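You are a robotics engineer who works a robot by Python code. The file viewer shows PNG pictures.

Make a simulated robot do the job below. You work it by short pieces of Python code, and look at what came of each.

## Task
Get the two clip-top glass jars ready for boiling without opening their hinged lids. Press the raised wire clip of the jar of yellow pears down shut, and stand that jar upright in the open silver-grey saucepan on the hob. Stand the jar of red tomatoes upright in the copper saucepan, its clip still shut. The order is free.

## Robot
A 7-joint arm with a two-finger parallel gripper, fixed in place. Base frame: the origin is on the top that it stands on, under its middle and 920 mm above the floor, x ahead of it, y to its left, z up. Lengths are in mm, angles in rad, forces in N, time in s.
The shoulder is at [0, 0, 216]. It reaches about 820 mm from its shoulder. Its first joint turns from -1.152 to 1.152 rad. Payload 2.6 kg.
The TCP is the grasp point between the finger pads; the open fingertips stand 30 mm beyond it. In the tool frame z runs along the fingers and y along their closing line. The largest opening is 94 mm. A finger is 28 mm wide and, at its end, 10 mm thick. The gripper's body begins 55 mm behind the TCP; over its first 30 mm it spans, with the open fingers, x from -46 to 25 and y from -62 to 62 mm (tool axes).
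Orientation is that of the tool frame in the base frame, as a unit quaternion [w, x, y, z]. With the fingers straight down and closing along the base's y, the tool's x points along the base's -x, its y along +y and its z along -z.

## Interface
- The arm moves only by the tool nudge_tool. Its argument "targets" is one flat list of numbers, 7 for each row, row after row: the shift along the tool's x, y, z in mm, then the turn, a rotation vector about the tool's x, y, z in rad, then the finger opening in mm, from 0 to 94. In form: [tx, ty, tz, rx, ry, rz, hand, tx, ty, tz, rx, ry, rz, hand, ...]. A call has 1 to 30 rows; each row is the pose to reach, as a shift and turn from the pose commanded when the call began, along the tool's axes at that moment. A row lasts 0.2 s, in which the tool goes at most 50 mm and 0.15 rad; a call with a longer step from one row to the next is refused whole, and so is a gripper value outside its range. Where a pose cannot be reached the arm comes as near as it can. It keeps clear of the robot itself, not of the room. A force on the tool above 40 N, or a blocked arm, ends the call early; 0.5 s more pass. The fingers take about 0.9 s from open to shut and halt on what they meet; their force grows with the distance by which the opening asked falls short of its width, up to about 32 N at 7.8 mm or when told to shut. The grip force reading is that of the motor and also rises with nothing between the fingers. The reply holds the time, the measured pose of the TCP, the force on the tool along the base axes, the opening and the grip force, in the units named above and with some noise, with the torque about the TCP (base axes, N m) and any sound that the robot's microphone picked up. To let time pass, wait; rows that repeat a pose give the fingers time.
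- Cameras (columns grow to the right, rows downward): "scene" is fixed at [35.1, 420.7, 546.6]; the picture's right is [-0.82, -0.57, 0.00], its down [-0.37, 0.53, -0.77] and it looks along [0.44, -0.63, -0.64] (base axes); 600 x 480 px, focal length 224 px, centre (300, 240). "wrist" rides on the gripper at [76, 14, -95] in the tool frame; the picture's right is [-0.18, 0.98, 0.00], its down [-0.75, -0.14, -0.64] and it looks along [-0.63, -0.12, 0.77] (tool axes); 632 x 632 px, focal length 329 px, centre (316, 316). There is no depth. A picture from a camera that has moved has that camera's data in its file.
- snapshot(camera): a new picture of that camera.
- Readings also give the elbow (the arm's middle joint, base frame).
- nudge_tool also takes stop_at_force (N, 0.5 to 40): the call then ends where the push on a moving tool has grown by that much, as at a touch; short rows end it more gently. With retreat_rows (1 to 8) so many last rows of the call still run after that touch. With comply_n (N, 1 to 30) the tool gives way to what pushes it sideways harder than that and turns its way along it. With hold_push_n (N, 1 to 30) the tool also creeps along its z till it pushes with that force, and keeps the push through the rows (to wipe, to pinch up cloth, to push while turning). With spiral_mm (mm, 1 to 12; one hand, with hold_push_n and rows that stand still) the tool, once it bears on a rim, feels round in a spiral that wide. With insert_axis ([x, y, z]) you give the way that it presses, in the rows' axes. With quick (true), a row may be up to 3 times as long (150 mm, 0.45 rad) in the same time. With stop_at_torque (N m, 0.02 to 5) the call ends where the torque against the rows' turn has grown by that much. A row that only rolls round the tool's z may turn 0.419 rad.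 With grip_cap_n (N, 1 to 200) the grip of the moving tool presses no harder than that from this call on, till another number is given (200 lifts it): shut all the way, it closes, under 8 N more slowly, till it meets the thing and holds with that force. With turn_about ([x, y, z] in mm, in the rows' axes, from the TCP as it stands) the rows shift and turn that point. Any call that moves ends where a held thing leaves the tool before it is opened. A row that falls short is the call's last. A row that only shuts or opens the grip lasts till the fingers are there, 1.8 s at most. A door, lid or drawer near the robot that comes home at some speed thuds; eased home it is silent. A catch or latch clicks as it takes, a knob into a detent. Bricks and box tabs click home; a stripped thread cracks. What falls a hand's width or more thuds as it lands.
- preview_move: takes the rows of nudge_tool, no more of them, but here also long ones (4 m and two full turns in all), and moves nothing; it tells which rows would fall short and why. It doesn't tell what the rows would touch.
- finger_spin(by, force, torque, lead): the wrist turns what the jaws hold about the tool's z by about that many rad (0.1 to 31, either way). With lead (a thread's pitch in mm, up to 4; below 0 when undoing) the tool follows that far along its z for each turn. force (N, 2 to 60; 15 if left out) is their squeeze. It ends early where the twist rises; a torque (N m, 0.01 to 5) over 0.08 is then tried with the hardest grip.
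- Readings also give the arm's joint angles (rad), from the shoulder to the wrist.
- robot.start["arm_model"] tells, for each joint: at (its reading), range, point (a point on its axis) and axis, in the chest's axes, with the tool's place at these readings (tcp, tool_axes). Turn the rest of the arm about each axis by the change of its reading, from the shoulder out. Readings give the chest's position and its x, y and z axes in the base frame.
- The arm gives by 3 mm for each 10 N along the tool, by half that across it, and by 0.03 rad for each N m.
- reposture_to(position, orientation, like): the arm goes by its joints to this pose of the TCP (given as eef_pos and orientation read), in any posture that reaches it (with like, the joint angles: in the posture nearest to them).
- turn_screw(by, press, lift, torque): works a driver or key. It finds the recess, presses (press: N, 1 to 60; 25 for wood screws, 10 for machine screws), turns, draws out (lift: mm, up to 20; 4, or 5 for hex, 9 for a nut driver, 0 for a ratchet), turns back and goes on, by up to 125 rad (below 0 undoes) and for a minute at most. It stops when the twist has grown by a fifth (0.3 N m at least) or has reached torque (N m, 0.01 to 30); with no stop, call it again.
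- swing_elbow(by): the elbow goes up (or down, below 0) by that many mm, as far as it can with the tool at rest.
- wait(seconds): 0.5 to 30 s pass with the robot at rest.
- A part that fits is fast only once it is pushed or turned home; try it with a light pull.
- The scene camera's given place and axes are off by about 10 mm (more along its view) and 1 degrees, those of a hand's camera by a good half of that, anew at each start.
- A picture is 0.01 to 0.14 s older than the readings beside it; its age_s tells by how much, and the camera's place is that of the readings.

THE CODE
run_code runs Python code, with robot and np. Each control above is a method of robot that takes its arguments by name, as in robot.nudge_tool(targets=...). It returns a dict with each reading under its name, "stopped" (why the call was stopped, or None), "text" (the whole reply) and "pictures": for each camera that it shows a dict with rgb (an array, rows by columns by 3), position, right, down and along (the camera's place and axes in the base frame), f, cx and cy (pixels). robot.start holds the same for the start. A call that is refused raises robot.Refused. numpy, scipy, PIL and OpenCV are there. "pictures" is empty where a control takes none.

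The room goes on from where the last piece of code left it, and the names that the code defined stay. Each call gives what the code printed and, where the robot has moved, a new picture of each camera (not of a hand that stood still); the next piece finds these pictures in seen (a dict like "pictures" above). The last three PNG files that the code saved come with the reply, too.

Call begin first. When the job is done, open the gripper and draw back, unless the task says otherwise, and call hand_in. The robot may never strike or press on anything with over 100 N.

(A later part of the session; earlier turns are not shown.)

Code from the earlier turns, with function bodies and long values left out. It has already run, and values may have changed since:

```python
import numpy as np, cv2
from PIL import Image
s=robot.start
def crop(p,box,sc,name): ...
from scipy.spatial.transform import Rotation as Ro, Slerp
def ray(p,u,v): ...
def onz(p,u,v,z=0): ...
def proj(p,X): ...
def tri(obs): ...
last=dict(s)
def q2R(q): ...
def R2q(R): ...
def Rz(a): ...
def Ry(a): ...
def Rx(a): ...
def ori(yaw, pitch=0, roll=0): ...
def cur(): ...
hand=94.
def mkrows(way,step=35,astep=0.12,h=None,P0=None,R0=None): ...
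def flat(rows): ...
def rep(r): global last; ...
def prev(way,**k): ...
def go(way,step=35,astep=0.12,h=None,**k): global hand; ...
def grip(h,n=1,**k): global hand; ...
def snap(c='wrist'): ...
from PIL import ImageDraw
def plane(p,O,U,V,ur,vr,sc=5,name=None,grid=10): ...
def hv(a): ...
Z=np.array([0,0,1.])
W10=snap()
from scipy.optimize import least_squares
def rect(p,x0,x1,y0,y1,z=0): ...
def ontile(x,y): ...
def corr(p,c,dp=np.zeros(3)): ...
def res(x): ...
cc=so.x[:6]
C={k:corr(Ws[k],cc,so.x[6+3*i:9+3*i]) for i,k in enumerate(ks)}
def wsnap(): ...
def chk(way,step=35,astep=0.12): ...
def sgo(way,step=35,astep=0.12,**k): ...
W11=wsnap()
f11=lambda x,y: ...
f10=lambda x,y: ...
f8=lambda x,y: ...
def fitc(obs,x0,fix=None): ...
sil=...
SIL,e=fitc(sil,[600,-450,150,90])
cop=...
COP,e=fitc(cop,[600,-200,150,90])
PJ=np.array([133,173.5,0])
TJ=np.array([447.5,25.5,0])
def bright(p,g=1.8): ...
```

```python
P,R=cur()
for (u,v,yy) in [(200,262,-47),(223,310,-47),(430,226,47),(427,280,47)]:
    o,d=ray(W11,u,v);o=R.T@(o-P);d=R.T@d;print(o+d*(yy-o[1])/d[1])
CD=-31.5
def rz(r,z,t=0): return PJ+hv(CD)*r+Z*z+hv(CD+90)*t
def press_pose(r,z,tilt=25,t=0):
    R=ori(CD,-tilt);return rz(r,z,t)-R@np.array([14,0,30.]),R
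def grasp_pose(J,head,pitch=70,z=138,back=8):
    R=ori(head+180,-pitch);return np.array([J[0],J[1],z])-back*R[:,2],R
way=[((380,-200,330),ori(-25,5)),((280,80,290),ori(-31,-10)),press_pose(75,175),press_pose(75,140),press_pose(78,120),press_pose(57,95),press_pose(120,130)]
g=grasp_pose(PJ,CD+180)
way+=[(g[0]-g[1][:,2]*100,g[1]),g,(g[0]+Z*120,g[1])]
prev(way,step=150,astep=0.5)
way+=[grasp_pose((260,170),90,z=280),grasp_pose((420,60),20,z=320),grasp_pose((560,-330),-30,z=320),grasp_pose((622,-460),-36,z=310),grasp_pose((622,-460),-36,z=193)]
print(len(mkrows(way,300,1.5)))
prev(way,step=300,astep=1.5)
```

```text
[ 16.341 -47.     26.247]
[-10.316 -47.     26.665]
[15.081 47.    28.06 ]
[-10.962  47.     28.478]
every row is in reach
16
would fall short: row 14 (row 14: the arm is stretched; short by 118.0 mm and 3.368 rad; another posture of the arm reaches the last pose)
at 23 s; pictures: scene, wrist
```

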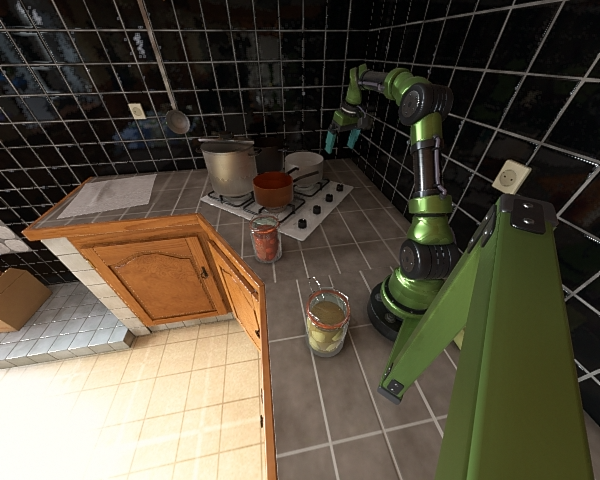

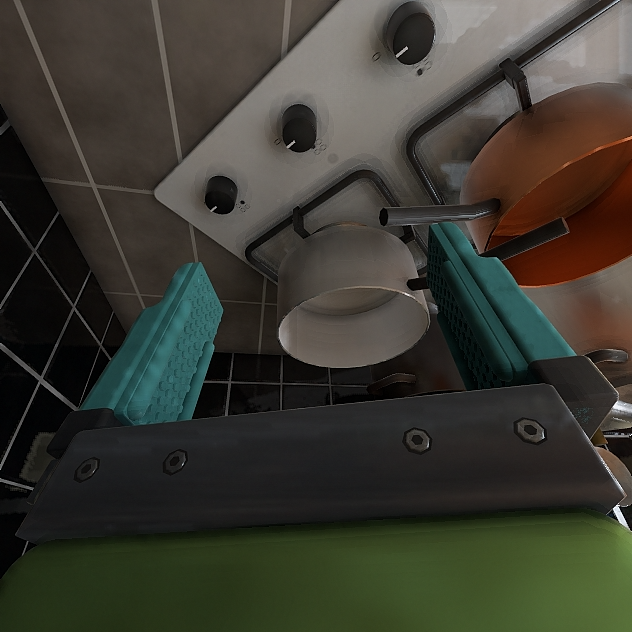

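```python
r=sgo([((380,-200,330),ori(-25,5)),((280,80,290),ori(-31,-10))],h=0)
r=sgo([press_pose(75,165)],step=25)
W13=wsnap()
Image.fromarray(W13['rgb']).crop((190,100,450,360)).resize((1040,1040),Image.LANCZOS).save('a.png')
crop(snap('scene'),(260,230,380,370),7,'b.png')
```

```text
t 26.2 pos [278.5, 80.6, 286.1] z [-0.152  0.086 -0.985] y [ 0.514  0.858 -0.005] F [-0.3, 0.7, -0.5] T [-0.01, 0.0, 0.01] w 0.1 g 25.2 
   q [0.356, -0.079, 0.525, 1.868, -0.407, 1.784, 0.129] elb [5.7, 14.8, 526.2] stop None
   >> joints allow a turn about the tool's z of: [2.967, -3.142]
t 27.6 pos [218.8, 120.2, 185.8] z [-0.354  0.219 -0.909] y [0.521 0.854 0.003] F [0.3, 0.5, 0.5] T [0.02, 0.01, 0.02] w 0.1 g 25.0 
   q [0.297, 0.016, 0.562, 2.18, -0.122, 1.508, 0.23] elb [29.3, 7.0, 529.1] stop None
   >> joints allow a turn about the tool's z of: [2.793, -3.142]
at 28 s; pictures: scene, wrist, a.png, b.png
```

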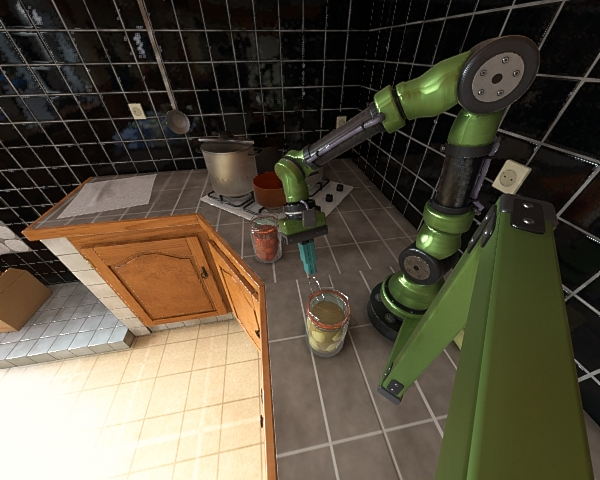

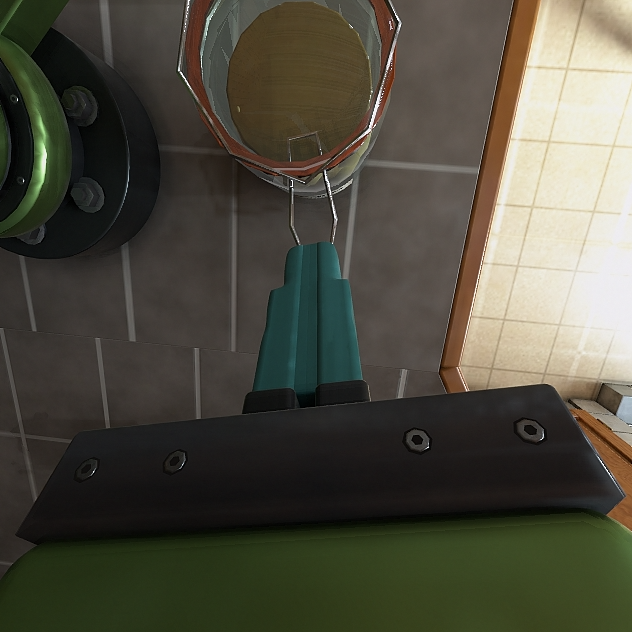

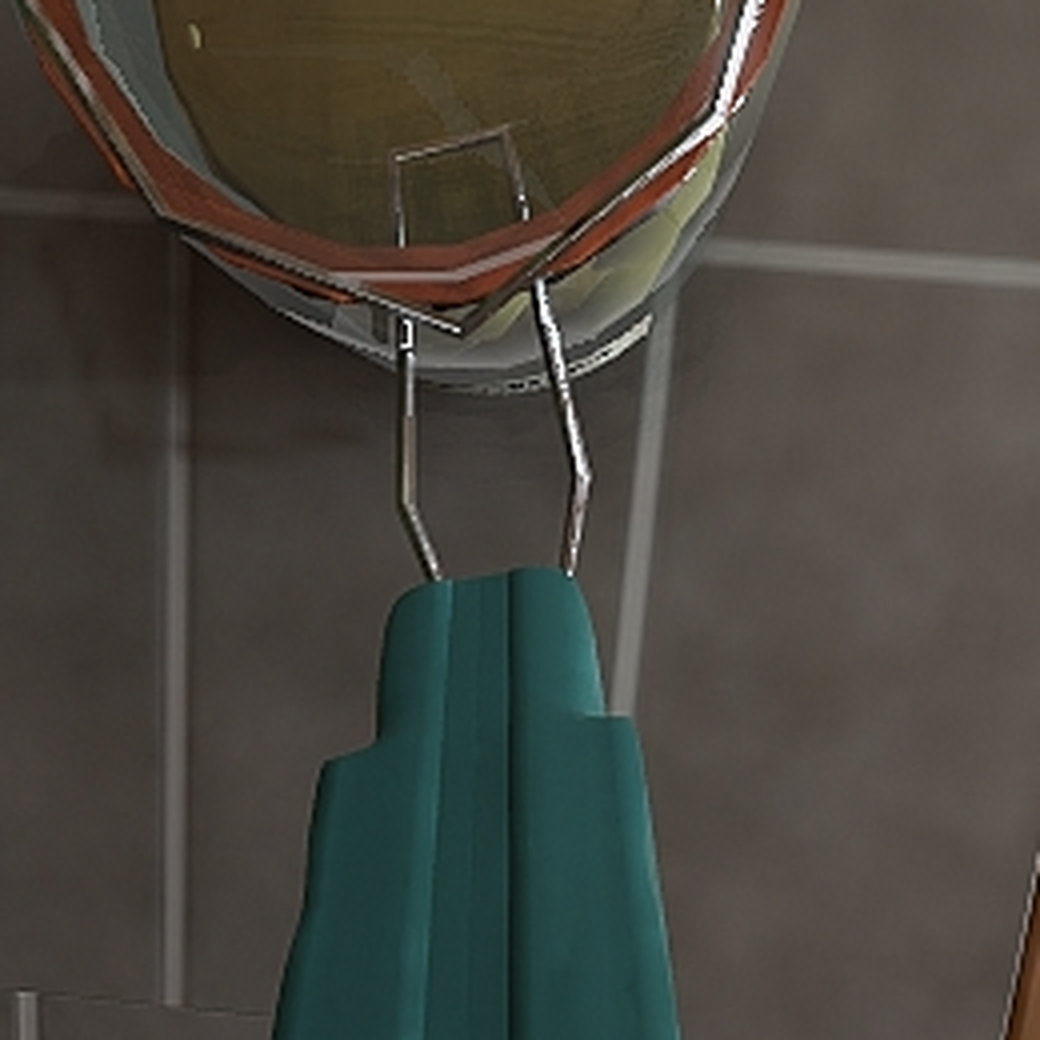

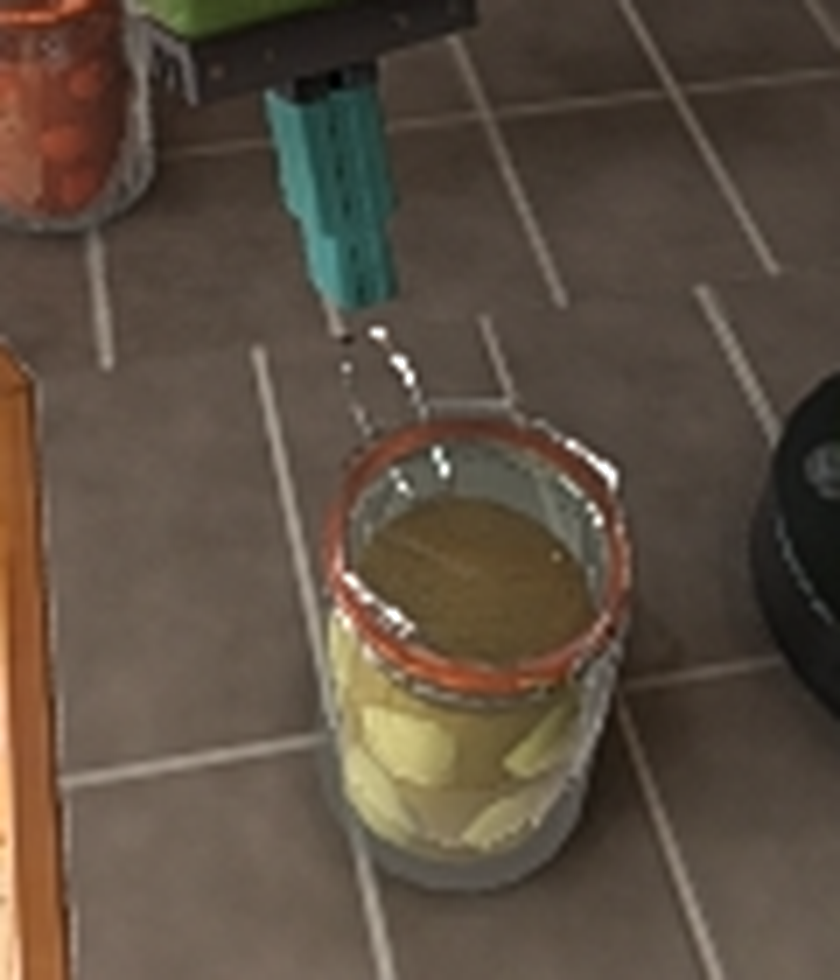

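```python
def arc(th,rho=29,off=0):
    t=np.radians(th);return 49.5+rho*np.cos(t)-off*np.sin(t),125.5+rho*np.sin(t)+off*np.cos(t)
def state():
    P,R=cur();e=P+R@np.array([14,0,30.])-PJ;F=np.array(last['force'])
    print('   EDGE r %.1f t %.1f z %.1f | Fr %.1f Ft %.1f Fz %.1f'%(e@hv(CD),e@hv(CD+90),e[2],F@hv(CD),F@hv(CD+90),F[2]))
def slow(way,step=3,hold=3,**k):
    rows=mkrows(way,step,0.05);rows+=[rows[-1]]*hold
    assert len(rows)<=30
    return rep(robot.nudge_tool(targets=flat(rows),**k))
rep(robot.wait(seconds=0.6));state()
pics=[]
for (r_,z_) in [(74,150),arc(30),arc(10),arc(-10)]:
    r=slow([press_pose(r_,z_)],stop_at_force=7);state();pics.append(wsnap())
    if r['stopped']: break
Image.fromarray(np.hstack([p['rgb'][0:340,170:470] for p in pics])).resize((len(pics)*450,510)).save('a.png')
crop(snap('scene'),(260,230,380,370),7,'b.png')
```

```text
t 28.2 pos [218.9, 120.0, 185.4] z [-0.354  0.219 -0.909] y [0.521 0.854 0.003] F [0.4, -0.5, -0.5] T [0.01, -0.01, 0.02] w 0.1 g 24.9 
   q [0.297, 0.017, 0.56, 2.18, -0.122, 1.506, 0.23] elb [29.3, 7.0, 529.1] stop None
   >> mean force: [0.07, -0.11, -0.03]
   EDGE r 76.0 t -0.7 z 164.0 | Fr 0.6 Ft -0.2 Fz -0.5
t 29.9 pos [217.3, 123.0, 172.1] z [-0.367  0.223 -0.903] y [ 0.521  0.854 -0.001] F [-0.6, -0.1, -0.3] T [0.0, 0.0, 0.0] w 0.1 g 25.6 
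   q [0.288, 0.056, 0.564, 2.199, -0.108, 1.45, 0.257] elb [45.4, 4.4, 524.8] stop None
   >> mean force: [0.29, 0.09, -0.07]
   >> joints allow a turn about the tool's z of: [2.618, -3.316]
   EDGE r 72.7 t 0.9 z 151.0 | Fr -0.5 Ft -0.4 Fz -0.3
t 31.5 pos [218.5, 121.3, 161.6] z [-0.357  0.223 -0.907] y [0.525 0.851 0.003] F [0.0, -0.1, -0.3] T [0.03, -0.01, -0.01] w 0.1 g 25.1 
   q [0.286, 0.072, 0.56, 2.22, -0.094, 1.393, 0.274] elb [47.8, 0.0, 524.8] stop None
   >> mean force: [-0.17, 0.09, -0.02]
   >> joints allow a turn about the tool's z of: [2.618, -3.316]
   EDGE r 74.8 t 0.3 z 140.3 | Fr 0.1 Ft -0.1 Fz -0.3
t 33.1 pos [220.6, 118.7, 151.3] z [-0.357  0.223 -0.907] y [0.525 0.851 0.003] F [-0.8, 0.8, -1.0] T [-0.02, -0.02, 0.0] w 0.1 g 24.8 
   q [0.284, 0.103, 0.555, 2.229, -0.091, 1.347, 0.286] elb [57.8, 0.5, 524.7] stop None
   >> mean force: [0.04, 0.1, -0.3]
   >> joints allow a turn about the tool's z of: [2.618, -4.189]
   EDGE r 78.0 t -0.8 z 130.0 | Fr -1.1 Ft 0.3 Fz -1.0
t 34.7 pos [220.5, 119.4, 141.6] z [-0.365  0.216 -0.906] y [ 0.518  0.855 -0.005] F [-0.4, 0.2, 0.0] T [0.0, 0.0, -0.01] w 0.1 g 24.6 
   q [0.354, 0.147, 0.646, 2.231, -0.108, 1.307, 0.326] elb [68.5, -9.1, 520.0] stop None
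   >> mean force: [-0.03, 0.08, 0.3]
   >> joints allow a turn about the tool's z of: [2.618, -4.189]
   EDGE r 77.5 t -0.7 z 120.4 | Fr -0.4 Ft -0.0 Fz 0.0
at 35 s; pictures: scene, wrist, a.png, b.png
```

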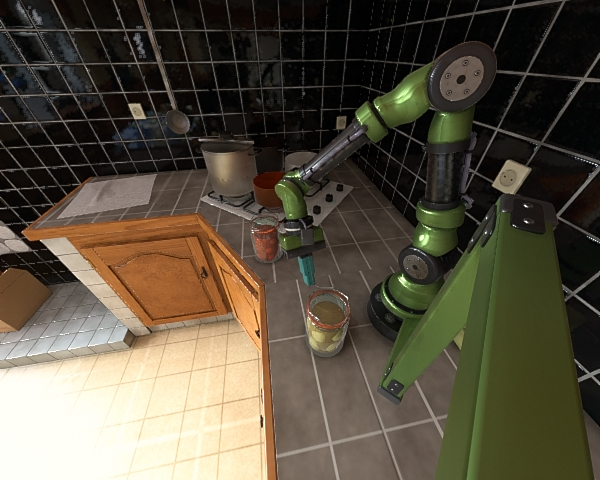

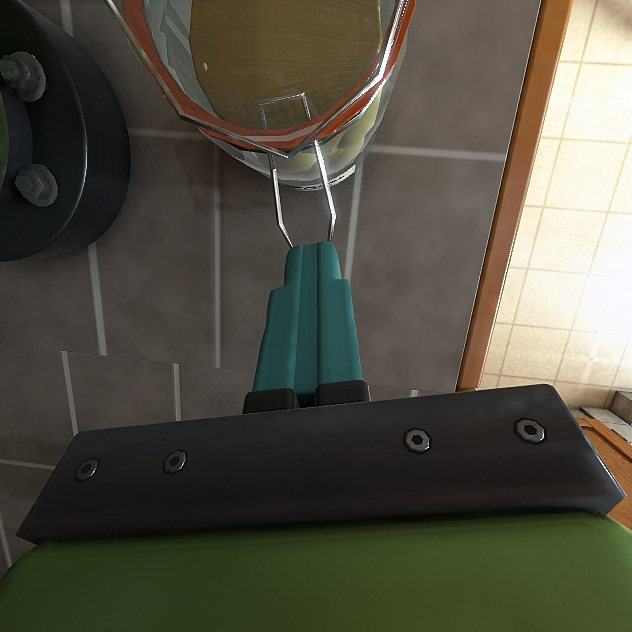

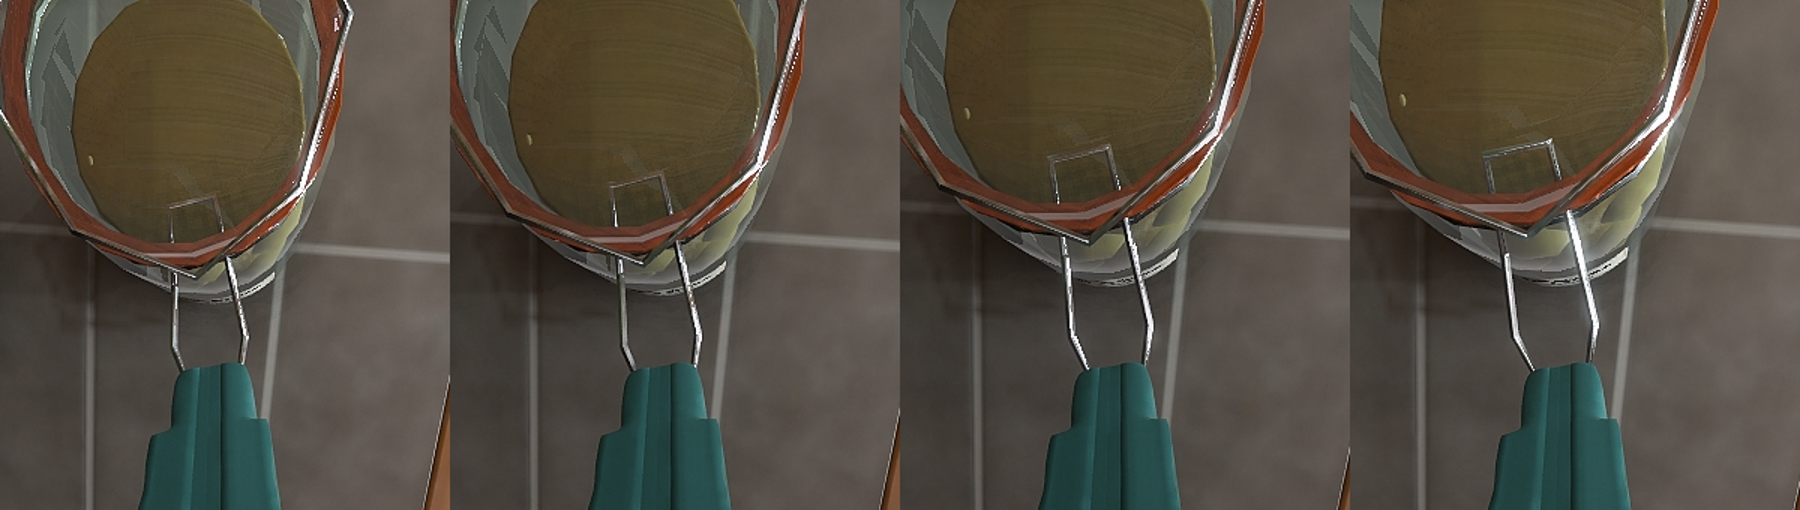

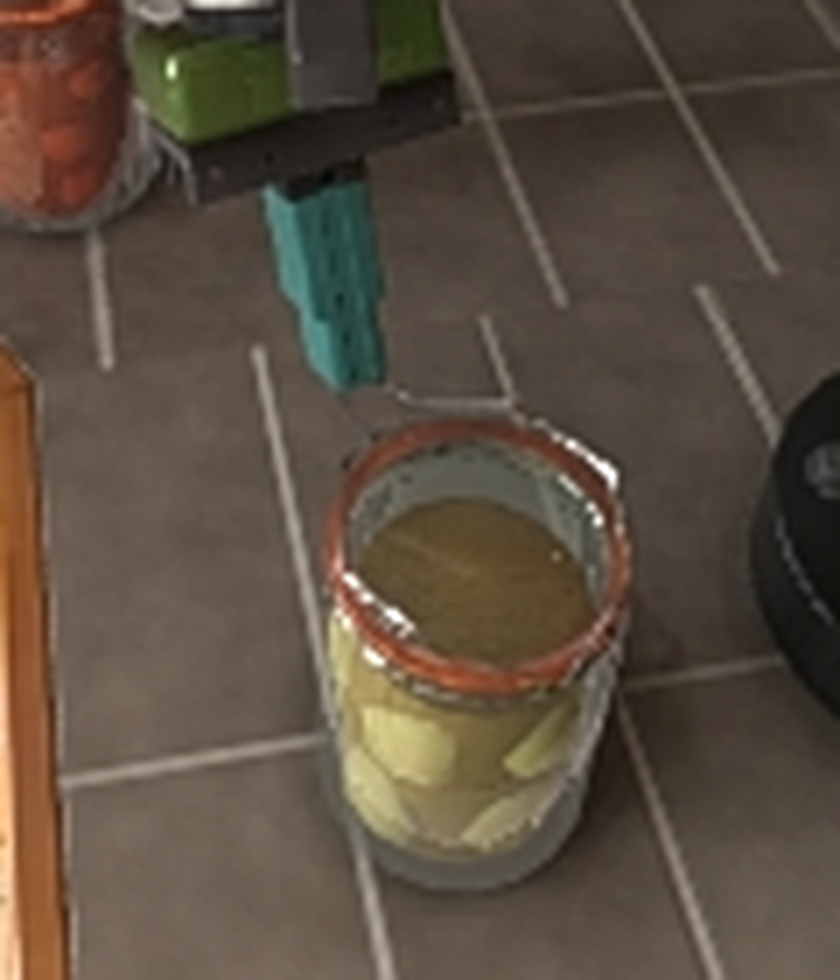

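```python
pics=[]
for (r_,z_) in [arc(-25,28),arc(-38,27),arc(-50,27),arc(-60,27)]:
    r=slow([press_pose(r_,z_)],step=2,stop_at_force=6);state();pics.append(wsnap())
    if r['stopped'] or np.linalg.norm(r['force'])>4: break
Image.fromarray(np.hstack([p['rgb'][0:340,170:470] for p in pics])).resize((len(pics)*450,510)).save('a.png')
crop(snap('scene'),(260,230,380,370),7,'b.png')
```

```text
t 36.3 pos [219.4, 120.8, 135.7] z [-0.357  0.223 -0.907] y [0.524 0.851 0.003] F [-1.0, 0.7, -0.1] T [0.0, -0.02, -0.02] w 0.1 g 24.8 
   q [0.353, 0.15, 0.644, 2.253, -0.086, 1.265, 0.339] elb [67.9, -9.5, 518.9] stop None
   >> mean force: [-0.2, 0.01, -0.11]
   >> joints allow a turn about the tool's z of: [2.618, -4.363]
   EDGE r 75.9 t 0.3 z 114.4 | Fr -1.2 Ft 0.1 Fz -0.1
t 37.9 pos [215.1, 123.8, 128.5] z [-0.357  0.223 -0.907] y [0.524 0.851 0.003] F [-0.1, -0.3, 0.1] T [-0.04, 0.03, 0.02] w 0.1 g 25.0 
   q [0.342, 0.154, 0.648, 2.272, -0.07, 1.236, 0.354] elb [73.7, -10.5, 517.9] stop None
   >> mean force: [-0.12, -0.25, -0.05]
   >> joints allow a turn about the tool's z of: [2.618, -4.363]
   EDGE r 70.6 t 0.6 z 107.2 | Fr 0.1 Ft -0.3 Fz 0.1
t 39.3 pos [210.9, 125.9, 126.4] z [-0.366  0.214 -0.906] y [ 0.518  0.856 -0.007] F [-0.1, -0.2, 0.2] T [0.03, -0.01, 0.04] w 0.1 g 25.2 
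   q [0.332, 0.162, 0.651, 2.276, -0.075, 1.229, 0.367] elb [75.3, -10.2, 516.9] stop None
   >> mean force: [-0.39, 0.14, -0.04]
   >> joints allow a turn about the tool's z of: [2.618, -4.363]
   EDGE r 65.9 t -0.2 z 105.2 | Fr 0.0 Ft -0.2 Fz 0.2
t 40.7 pos [208.9, 127.9, 123.4] z [-0.36   0.225 -0.905] y [0.523 0.852 0.004] F [-0.1, -1.3, 0.3] T [0.01, 0.03, -0.02] w 0.1 g 25.3 
   q [0.33, 0.164, 0.653, 2.292, -0.052, 1.201, 0.367] elb [75.3, -10.2, 516.9] stop None
   >> mean force: [-0.11, -0.03, 0.15]
   >> joints allow a turn about the tool's z of: [2.618, -4.363]
   EDGE r 63.1 t 0.9 z 102.2 | Fr 0.6 Ft -1.2 Fz 0.3
at 41 s; pictures: scene, wrist, a.png, b.png
```

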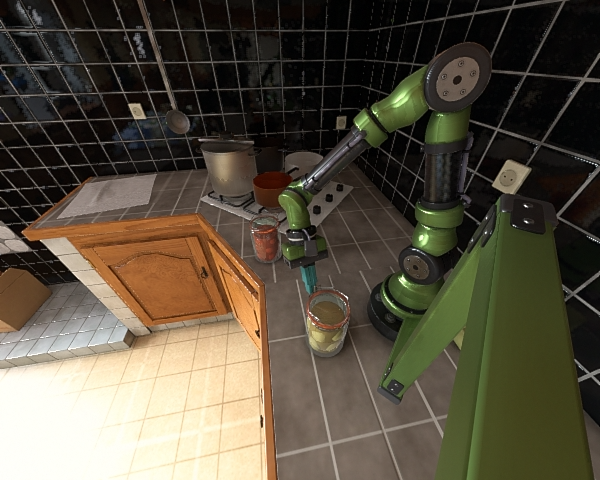

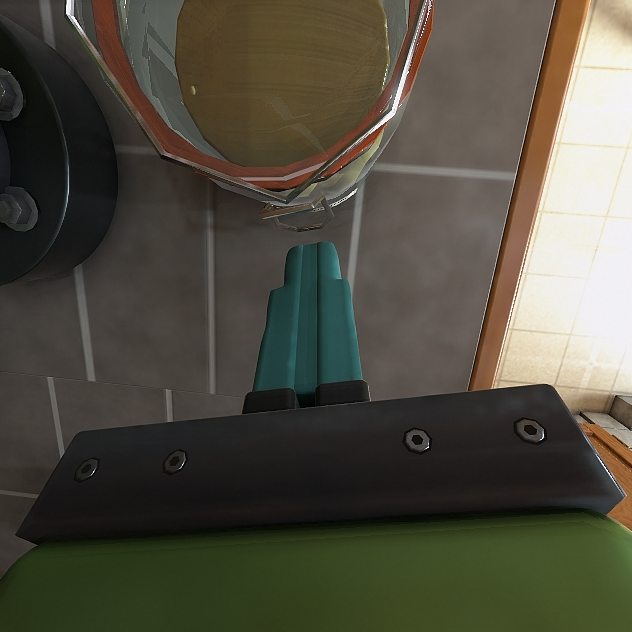

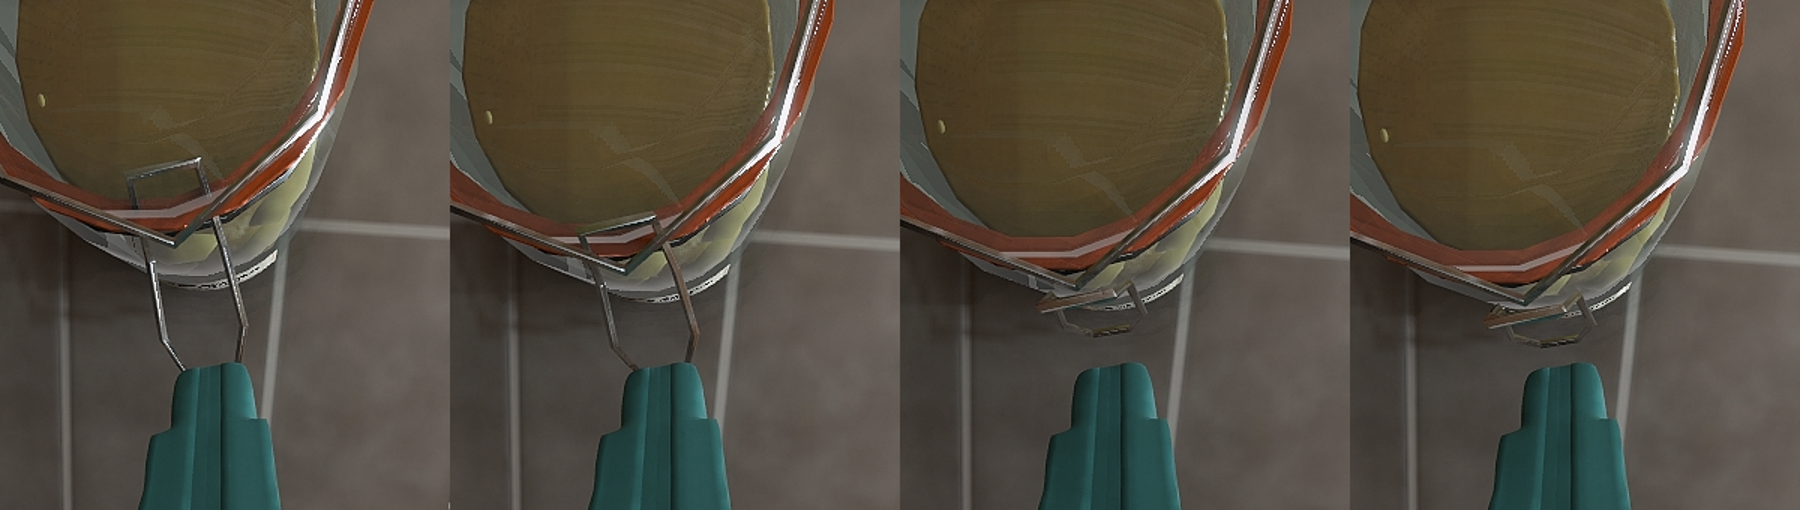

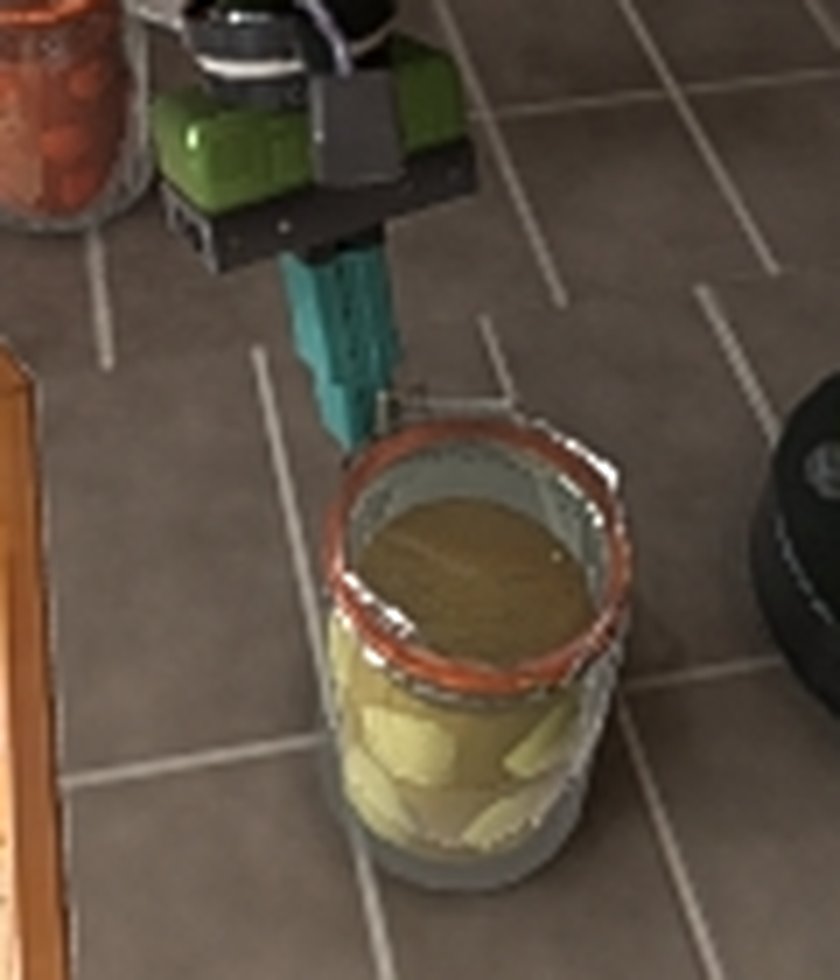

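```python
r=sgo([press_pose(95,110),press_pose(120,230)],step=20)
r=sgo([((260,220,300),ori(-60,0)),((235,290,260),ori(-121,15)),((225,270,170),ori(-121,45))],h=94)
W14=wsnap()
plane(W14,PJ,hv(CD),Z,(-60,80),(60,175),8,'a.png')
```

```text
t 43.0 pos [257.2, 96.6, 252.7] z [-0.36   0.225 -0.905] y [0.523 0.852 0.004] F [0.2, 0.6, -0.2] T [-0.03, -0.01, -0.04] w 0.1 g 25.1 
   q [0.415, 0.03, 0.581, 1.932, -0.314, 1.843, 0.077] elb [34.8, 1.7, 523.7] stop None
   >> joints allow a turn about the tool's z of: [2.793, -2.967]
t 47.7 pos [224.8, 269.1, 169.2] z [-0.369 -0.609 -0.702] y [ 0.855 -0.519  0.002] F [-0.8, -0.4, -0.4] T [0.0, 0.0, 0.01] w 94.1 g 0.0 
   q [-0.499, 0.749, 0.649, 1.45, -1.237, 2.405, 2.428] elb [191.1, 124.0, 428.4] stop None
   >> joints allow a turn about the tool's z of: [0.698, -5.411]
at 48 s; pictures: scene, wrist, a.png
```

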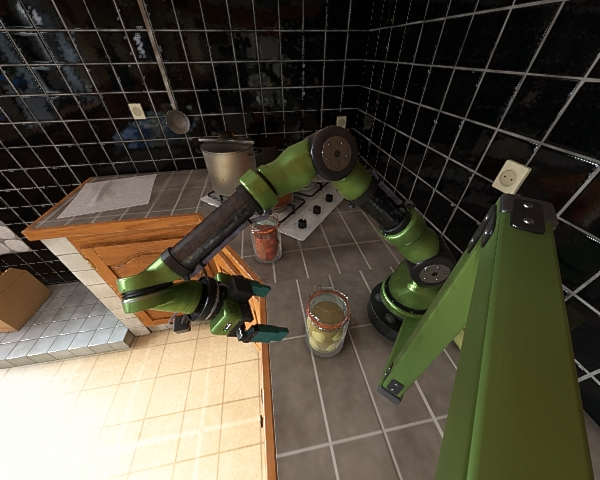

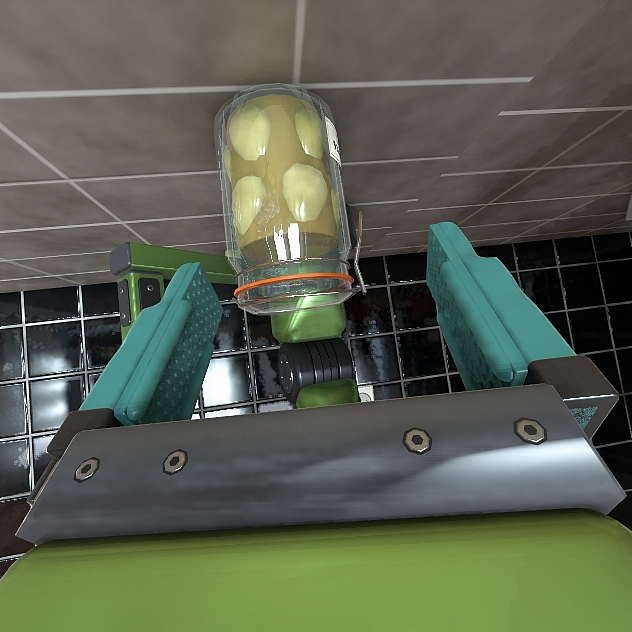

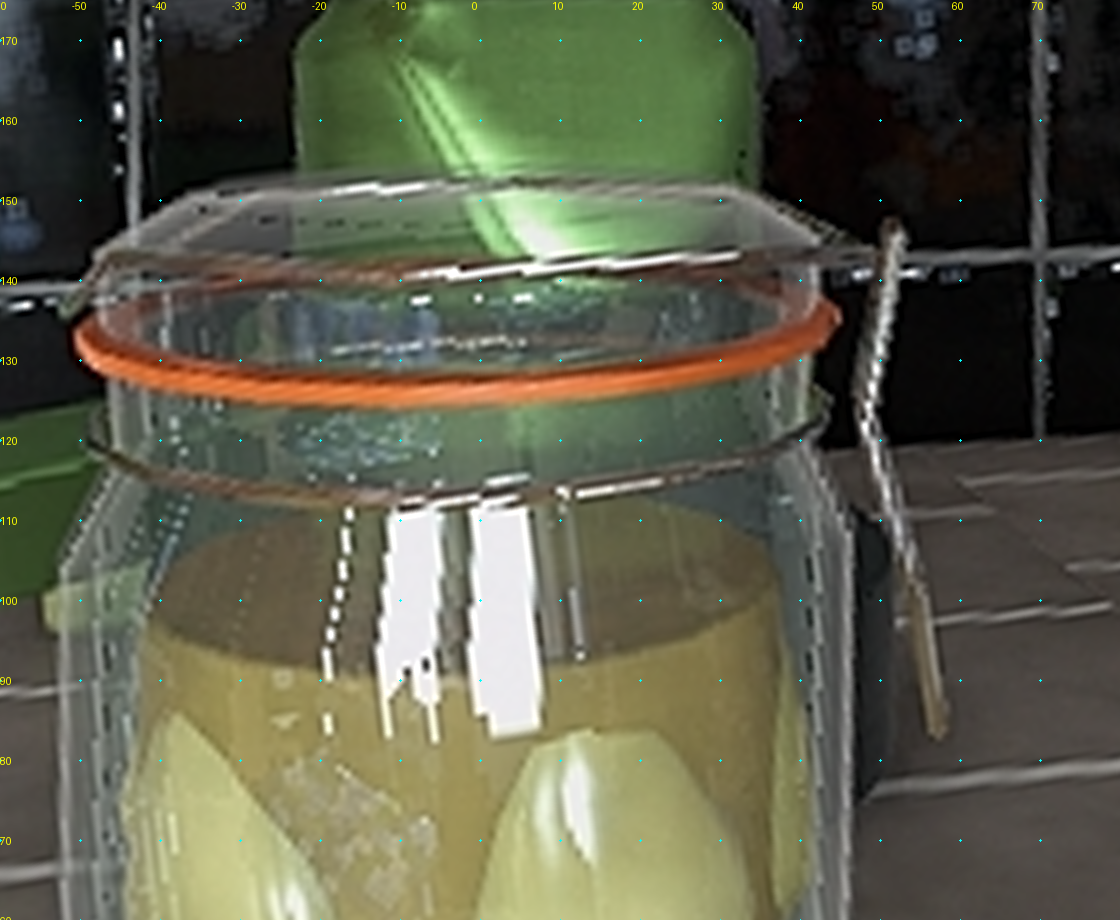

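```python
am=s['arm_model'];qa=np.array(am['at']);AX=np.array(am['axis']);AX/=np.linalg.norm(AX,axis=1)[:,None];PT=np.array(am['point'])+[0,0,216];RNG=np.array(am['range'])
T0p=np.array(am['tcp'])+[0,0,216];T0R=np.array(am['tool_axes']).T
def fk(q,full=False):
    R=np.eye(3);t=np.zeros(3);pts=[];axs=[]
    for i in range(7):
        pts.append(R@PT[i]+t);axs.append(R@AX[i])
        Ri=Ro.from_rotvec(AX[i]*(q[i]-qa[i])).as_matrix()
        t=R@(PT[i]-Ri@PT[i])+t;R=R@Ri
    if full: return R@T0p+t,R@T0R,np.array(pts),np.array(axs)
    return R@T0p+t,R@T0R
print(fk(last['joint angles'])[0],last['eef_pos'])
def ik(P,R,q0,it=60):
    q=np.array(q0,float)
    for _ in range(it):
        p,Rr,pts,axs=fk(q,True)
        e=np.r_[(P-p)/300,Ro.from_matrix(R@Rr.T).as_rotvec()]
        if np.linalg.norm(e)<5e-4: break
        J=np.vstack([np.cross(axs,p-pts).T/300,axs.T])
        dq=J.T@np.linalg.solve(J@J.T+1e-3*np.eye(6),e)
        dq*=min(1,0.3/np.abs(dq).max())
        q=np.clip(q+dq,RNG[:,0],RNG[:,1])
    return q,np.linalg.norm(e)
def simpath(way,q0,step=25):
    q=np.array(q0,float);P,R=fk(q)
    for P1,R1 in way:
        P1=np.array(P1,float);rv=Ro.from_matrix(R.T@R1).as_rotvec();n=max(1,int(max(np.linalg.norm(P1-P)/step,np.linalg.norm(rv)/0.08)));em=0;dm=0
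        for i in range(1,n+1):
            q2,e=ik(P+(P1-P)*i/n,R@Ro.from_rotvec(rv*i/n).as_matrix(),q);em=max(em,e);dm=max(dm,np.abs(q2-q).max());q=q2
        pts=fk(q,True)[2]
        print(np.round(P1),'q',np.round(q,2),'err %.3f dq %.2f'%(em,dm),'elb',np.round(pts[3]),'wr',np.round(pts[5]))
        P,R=P1,R1
    return q
qh=[0.415, 0.03, 0.581, 1.932, -0.314, 1.843, 0.077]
g=grasp_pose(PJ,CD+180)
w1=[(g[0]-g[1][:,2]*100,g[1]),g,(g[0]+Z*50,g[1])]
q1=simpath(w1,qh)
print()
w2=[grasp_pose((230,190),110,z=200),grasp_pose((340,180),70,z=220),grasp_pose((470,170),40,z=260),grasp_pose((600,100),20,z=320),grasp_pose((620,-100),0,z=340),grasp_pose((560,-330),-25,z=340),grasp_pose((622,-460),-36,z=310),grasp_pose((622,-460),-36,z=193)]
simpath(w2,q1)
```

```text
[224.656 269.38  169.846] [224.8, 269.1, 169.2]
[220. 120. 175.] q [ 0.42  0.57  0.57  2.   -0.22  2.01 -0.09] err 0.000 dq 0.07 elb [177. -62. 464.] wr [380.  22. 243.]
[139. 170. 141.] q [ 0.28  0.52  0.57  2.28  0.1   1.64 -0.01] err 0.000 dq 0.09 elb [172. -34. 473.] wr [300.  71. 209.]
[139. 170. 191.] q [ 0.35  0.36  0.64  2.27  0.06  1.84 -0.04] err 0.000 dq 0.11 elb [127. -28. 498.] wr [300.  71. 259.]

[233. 183. 203.] q [0.42 0.26 0.48 2.31 0.56 1.63 0.13] err 0.000 dq 0.08 elb [100. -31. 509.] wr [297.   6. 271.]
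[337. 173. 223.] q [0.39 0.12 0.4  2.38 1.26 1.23 0.36] err 0.000 dq 0.10 elb [ 63. -14. 520.] wr [273.  -4. 291.]
[464. 165. 263.] q [0.25 0.17 0.42 2.15 1.93 0.64 0.54] err 0.000 dq 0.14 elb [ 76.  -8. 518.] wr [320.  44. 331.]
[593.  97. 323.] q [0.25 0.35 0.41 1.69 1.94 0.19 0.9 ] err 0.000 dq 0.09 elb [129. -22. 498.] wr [416.  33. 391.]
[ 612. -100.  343.] q [0.54 0.39 0.4  1.57 1.43 0.12 1.46] err 0.000 dq 0.16 elb [127. -63. 493.] wr [ 425. -100.  411.]
[ 553. -327.  343.] q [0.65 0.43 0.11 1.48 1.32 0.11 1.68] err 0.000 dq 0.08 elb [124. -91. 486.] wr [ 383. -247.  411.]
[ 616. -456.  313.] q [ 0.42  1.   -0.64  0.7   0.93  0.43  2.48] err 0.000 dq 0.23 elb [ 242. -127.  365.] wr [ 464. -345.  381.]
[ 616. -456.  196.] q [ 0.73  1.04  0.21  0.92  1.13 -0.08  1.88] err 0.000 dq 0.38 elb [ 212. -183.  351.] wr [ 464. -345.  264.]
at 48 s; pictures: none, as the robot has not moved
```

```python
HP=126
g=grasp_pose(PJ,HP)
pre=(g[0]-g[1][:,2]*110,g[1])
r=sgo([((250,290,270),ori(-121,15)),((280,160,300),ori(-60,-10))])
r=sgo([(pre[0]+Z*60,ori(HP+180,-50)),pre],step=25)
W15=wsnap()
carry=[grasp_pose((150,160),HP,z=250),grasp_pose((270,110),100,z=330),grasp_pose((360,0),62,z=335),grasp_pose((440,-140),22,z=335),grasp_pose((530,-320),-15,z=335),grasp_pose((620,-458),-36,z=320),grasp_pose((620,-458),-36,z=193)]
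simpath([g]+carry,last['joint angles'])
prev([g]+carry,step=70,astep=0.3)
```

```text
t 51.1 pos [280.9, 160.4, 298.3] z [-0.086  0.153 -0.984] y [0.865 0.503 0.002] F [-0.9, -0.1, -0.4] T [0.01, 0.0, 0.0] w 94.1 g 0.0 
   q [0.342, -0.056, 0.724, 1.801, -0.298, 1.689, 0.874] elb [7.3, 14.0, 526.1] stop None
   >> joints allow a turn about the tool's z of: [2.094, -3.84]
t 53.3 pos [195.1, 85.4, 179.2] z [-0.553  0.759 -0.344] y [ 0.809  0.588 -0.003] F [-0.2, 0.2, 0.8] T [0.02, 0.0, 0.01] w 94.1 g 0.0 
   q [0.564, 0.367, 0.386, 2.258, 0.01, 1.902, -0.161] elb [119.7, -62.7, 496.3] stop None
   >> joints allow a turn about the tool's z of: [4.363, -3.142]
[137. 167. 141.] q [ 0.36  0.38  0.44  2.5   0.42  1.51 -0.09] err 0.000 dq 0.11 elb [134. -37. 494.] wr [248.  15. 209.]
[154. 154. 253.] q [ 0.48  0.01  0.49  2.37  0.16  2.1  -0.11] err 0.000 dq 0.16 elb [ 30.  -1. 526.] wr [265.   2. 321.]
[271. 103. 333.] q [0.62 0.01 0.36 2.07 0.28 2.19 0.17] err 0.000 dq 0.07 elb [ 28.  -8. 526.] wr [304. -82. 401.]
[356.  -7. 338.] q [0.77 0.01 0.2  2.04 0.67 1.78 0.53] err 0.000 dq 0.07 elb [ 26. -18. 526.] wr [ 268. -173.  406.]
[ 433. -143.  338.] q [0.81 0.06 0.13 1.99 1.14 1.14 0.91] err 0.000 dq 0.10 elb [ 35. -32. 524.] wr [ 259. -213.  406.]
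[ 523. -318.  338.] q [0.72 0.37 0.07 1.59 1.46 0.42 1.31] err 0.000 dq 0.09 elb [104. -89. 496.] wr [ 341. -269.  406.]
[ 614. -454.  323.] q [ 0.42  0.99 -0.65  0.7   0.9   0.45  2.5 ] err 0.000 dq 0.27 elb [ 240. -126.  369.] wr [ 462. -343.  391.]
[ 614. -454.  196.] q [ 0.76  1.03  0.26  0.94  1.09 -0.11  1.91] err 0.000 dq 0.33 elb [ 208. -187.  353.] wr [ 462. -343.  264.]
every row is in reach
at 53 s; pictures: scene, wrist
```

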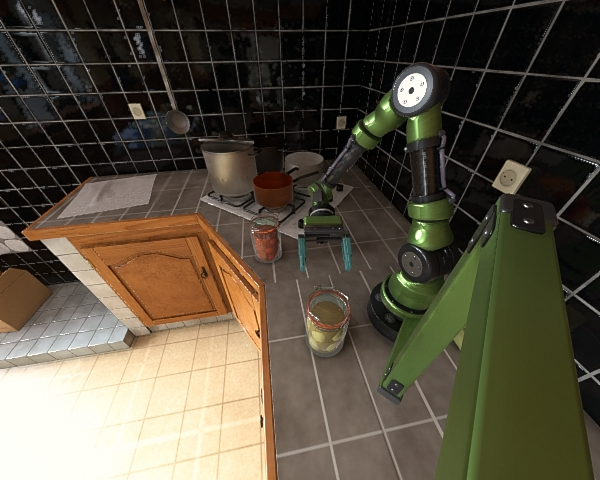

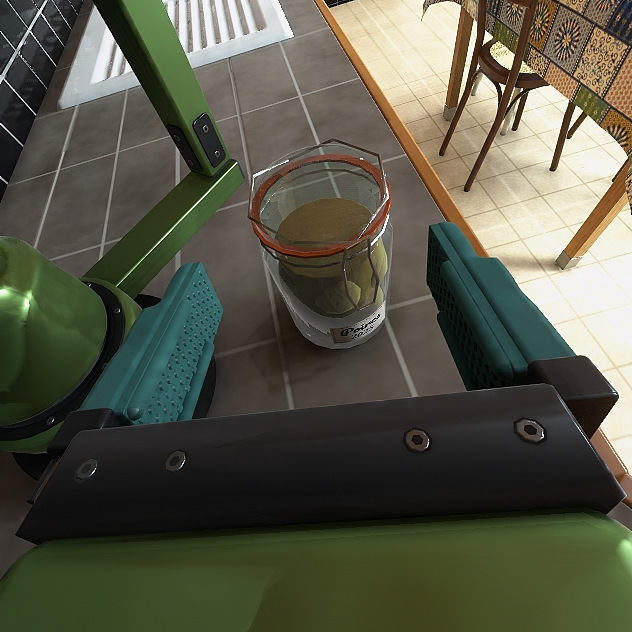

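```python
def toolpose(praw):
    # tool pose from the raw camera data
    Rm=np.stack([praw['right'],praw['down'],praw['along']],1)
    R=Rm@MNT_R.T; U,_,Vt=np.linalg.svd(R);R=U@Vt
    return praw['position']-R@MNT_P,R
pr=snap();P,R=cur()
MNT_R=R.T@np.stack([pr['right'],pr['down'],pr['along']],1);MNT_P=np.array([76.2,13.6,-94.8]);print(MNT_R,R.T@(pr['position']-P))
def look(J,head,name,z=134):
    p=wsnap();P,R=cur()
    im=plane(bright(p,1.3),(J[0],J[1],z),hv(head-90),hv(head),(-65,65),(-75,60),8,None)
    d=ImageDraw.Draw(im)
    d.ellipse([(65-46.2)*8,(60-46.2)*8,(65+46.2)*8,(60+46.2)*8],outline=(0,255,0))
    e=P-np.array([J[0],J[1],0]);print('tcp lateral(right+) %.1f along %.1f z %.1f'%(e@hv(head-90),e@hv(head),e[2]), 'heading',np.degrees(np.arctan2(R[1,2],R[0,2])))
    im.save(name);return p
r=slow([(g[0]-g[1][:,2]*60,g[1])],step=12)
W16=look(PJ,HP,'a.png')
```

```text
[[-0.184 -0.754 -0.63 ]
 [ 0.983 -0.141 -0.118]
 [-0.    -0.641  0.767]] [ 77.226  15.126 -95.497]
t 54.8 pos [172.2, 120.1, 161.6] z [-0.553  0.759 -0.344] y [ 0.809  0.588 -0.003] F [-0.3, -0.2, -0.1] T [0.01, 0.0, -0.01] w 94.1 g 0.0 
   q [0.48, 0.361, 0.396, 2.372, 0.175, 1.733, -0.119] elb [124.1, -52.3, 495.8] stop None
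   >> mean force: [-0.27, 0.27, -0.13]
   >> joints allow a turn about the tool's z of: [4.363, -3.316]
tcp lateral(right+) 0.3 along -66.2 z 161.6 heading 126.05669494621347
at 55 s; pictures: scene, wrist, a.png
```

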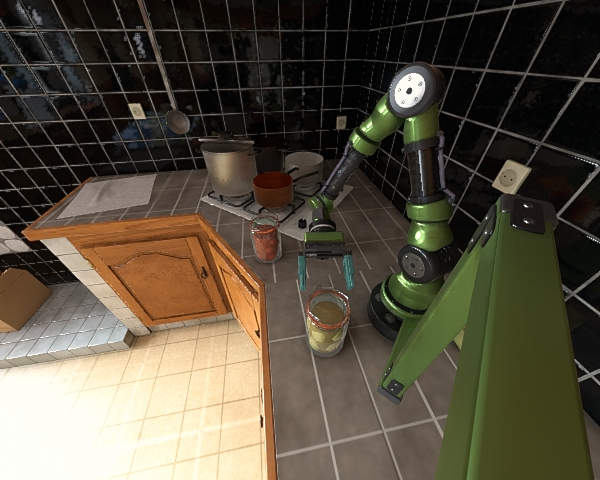

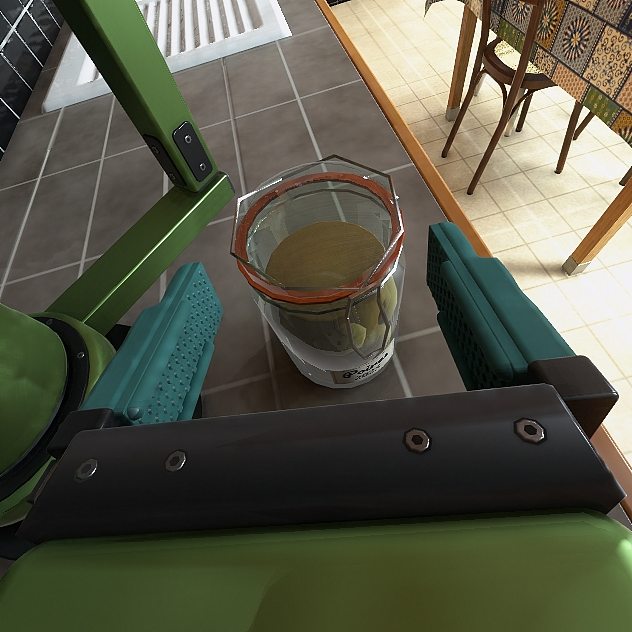

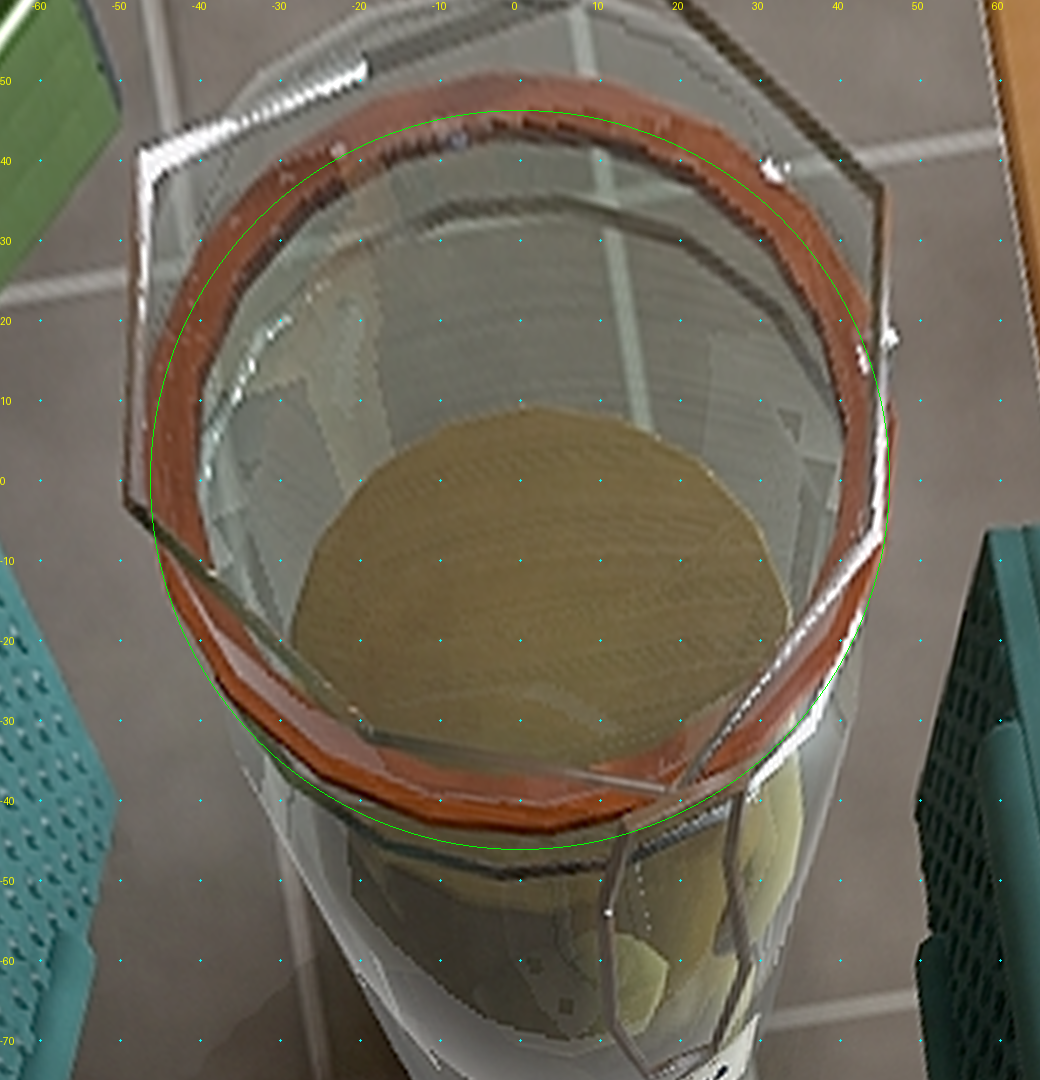

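```python
def look(J,head,name,z=135):
    praw=snap();p=corr(praw,cc);P,R=toolpose(praw)
    im=plane(bright(p,1.3),(J[0],J[1],z),hv(head-90),hv(head),(-65,65),(-75,60),8,None)
    d=ImageDraw.Draw(im)
    d.ellipse([(65-46.5)*8,(60-46.5)*8,(65+46.5)*8,(60+46.5)*8],outline=(0,255,0))
    e=P-np.array([J[0],J[1],0]);print('tcp lateral(right+) %.1f along %.1f z %.1f'%(e@hv(head-90),e@hv(head),e[2]), 'heading',np.degrees(np.arctan2(R[1,2],R[0,2])))
    im.save(name);return p
def rel(d,n=5,hold=2,**k):
    rows=[list(np.array(d,float)*i/n)+[0,0,0,hand] for i in range(1,n+1)];rows+=[rows[-1]]*hold
    return rep(robot.nudge_tool(targets=flat(rows),**k))
r=rel([0,0,25],6,stop_at_force=2.5)
W17=look(PJ,HP,'a.png')
```

```text
t 56.6 pos [159.8, 138.2, 152.0] z [-0.553  0.759 -0.344] y [ 0.809  0.588 -0.003] F [0.3, -0.2, -0.6] T [0.0, -0.01, 0.0] w 94.1 g 0.0 
   q [0.429, 0.367, 0.408, 2.424, 0.271, 1.642, -0.103] elb [126.4, -46.8, 495.3] stop None
   >> mean force: [-0.03, 0.17, -0.62]
   >> joints allow a turn about the tool's z of: [3.316, -3.491]
tcp lateral(right+) 0.7 along -42.7 z 151.9 heading 125.92596646886506
at 57 s; pictures: scene, wrist, a.png
```

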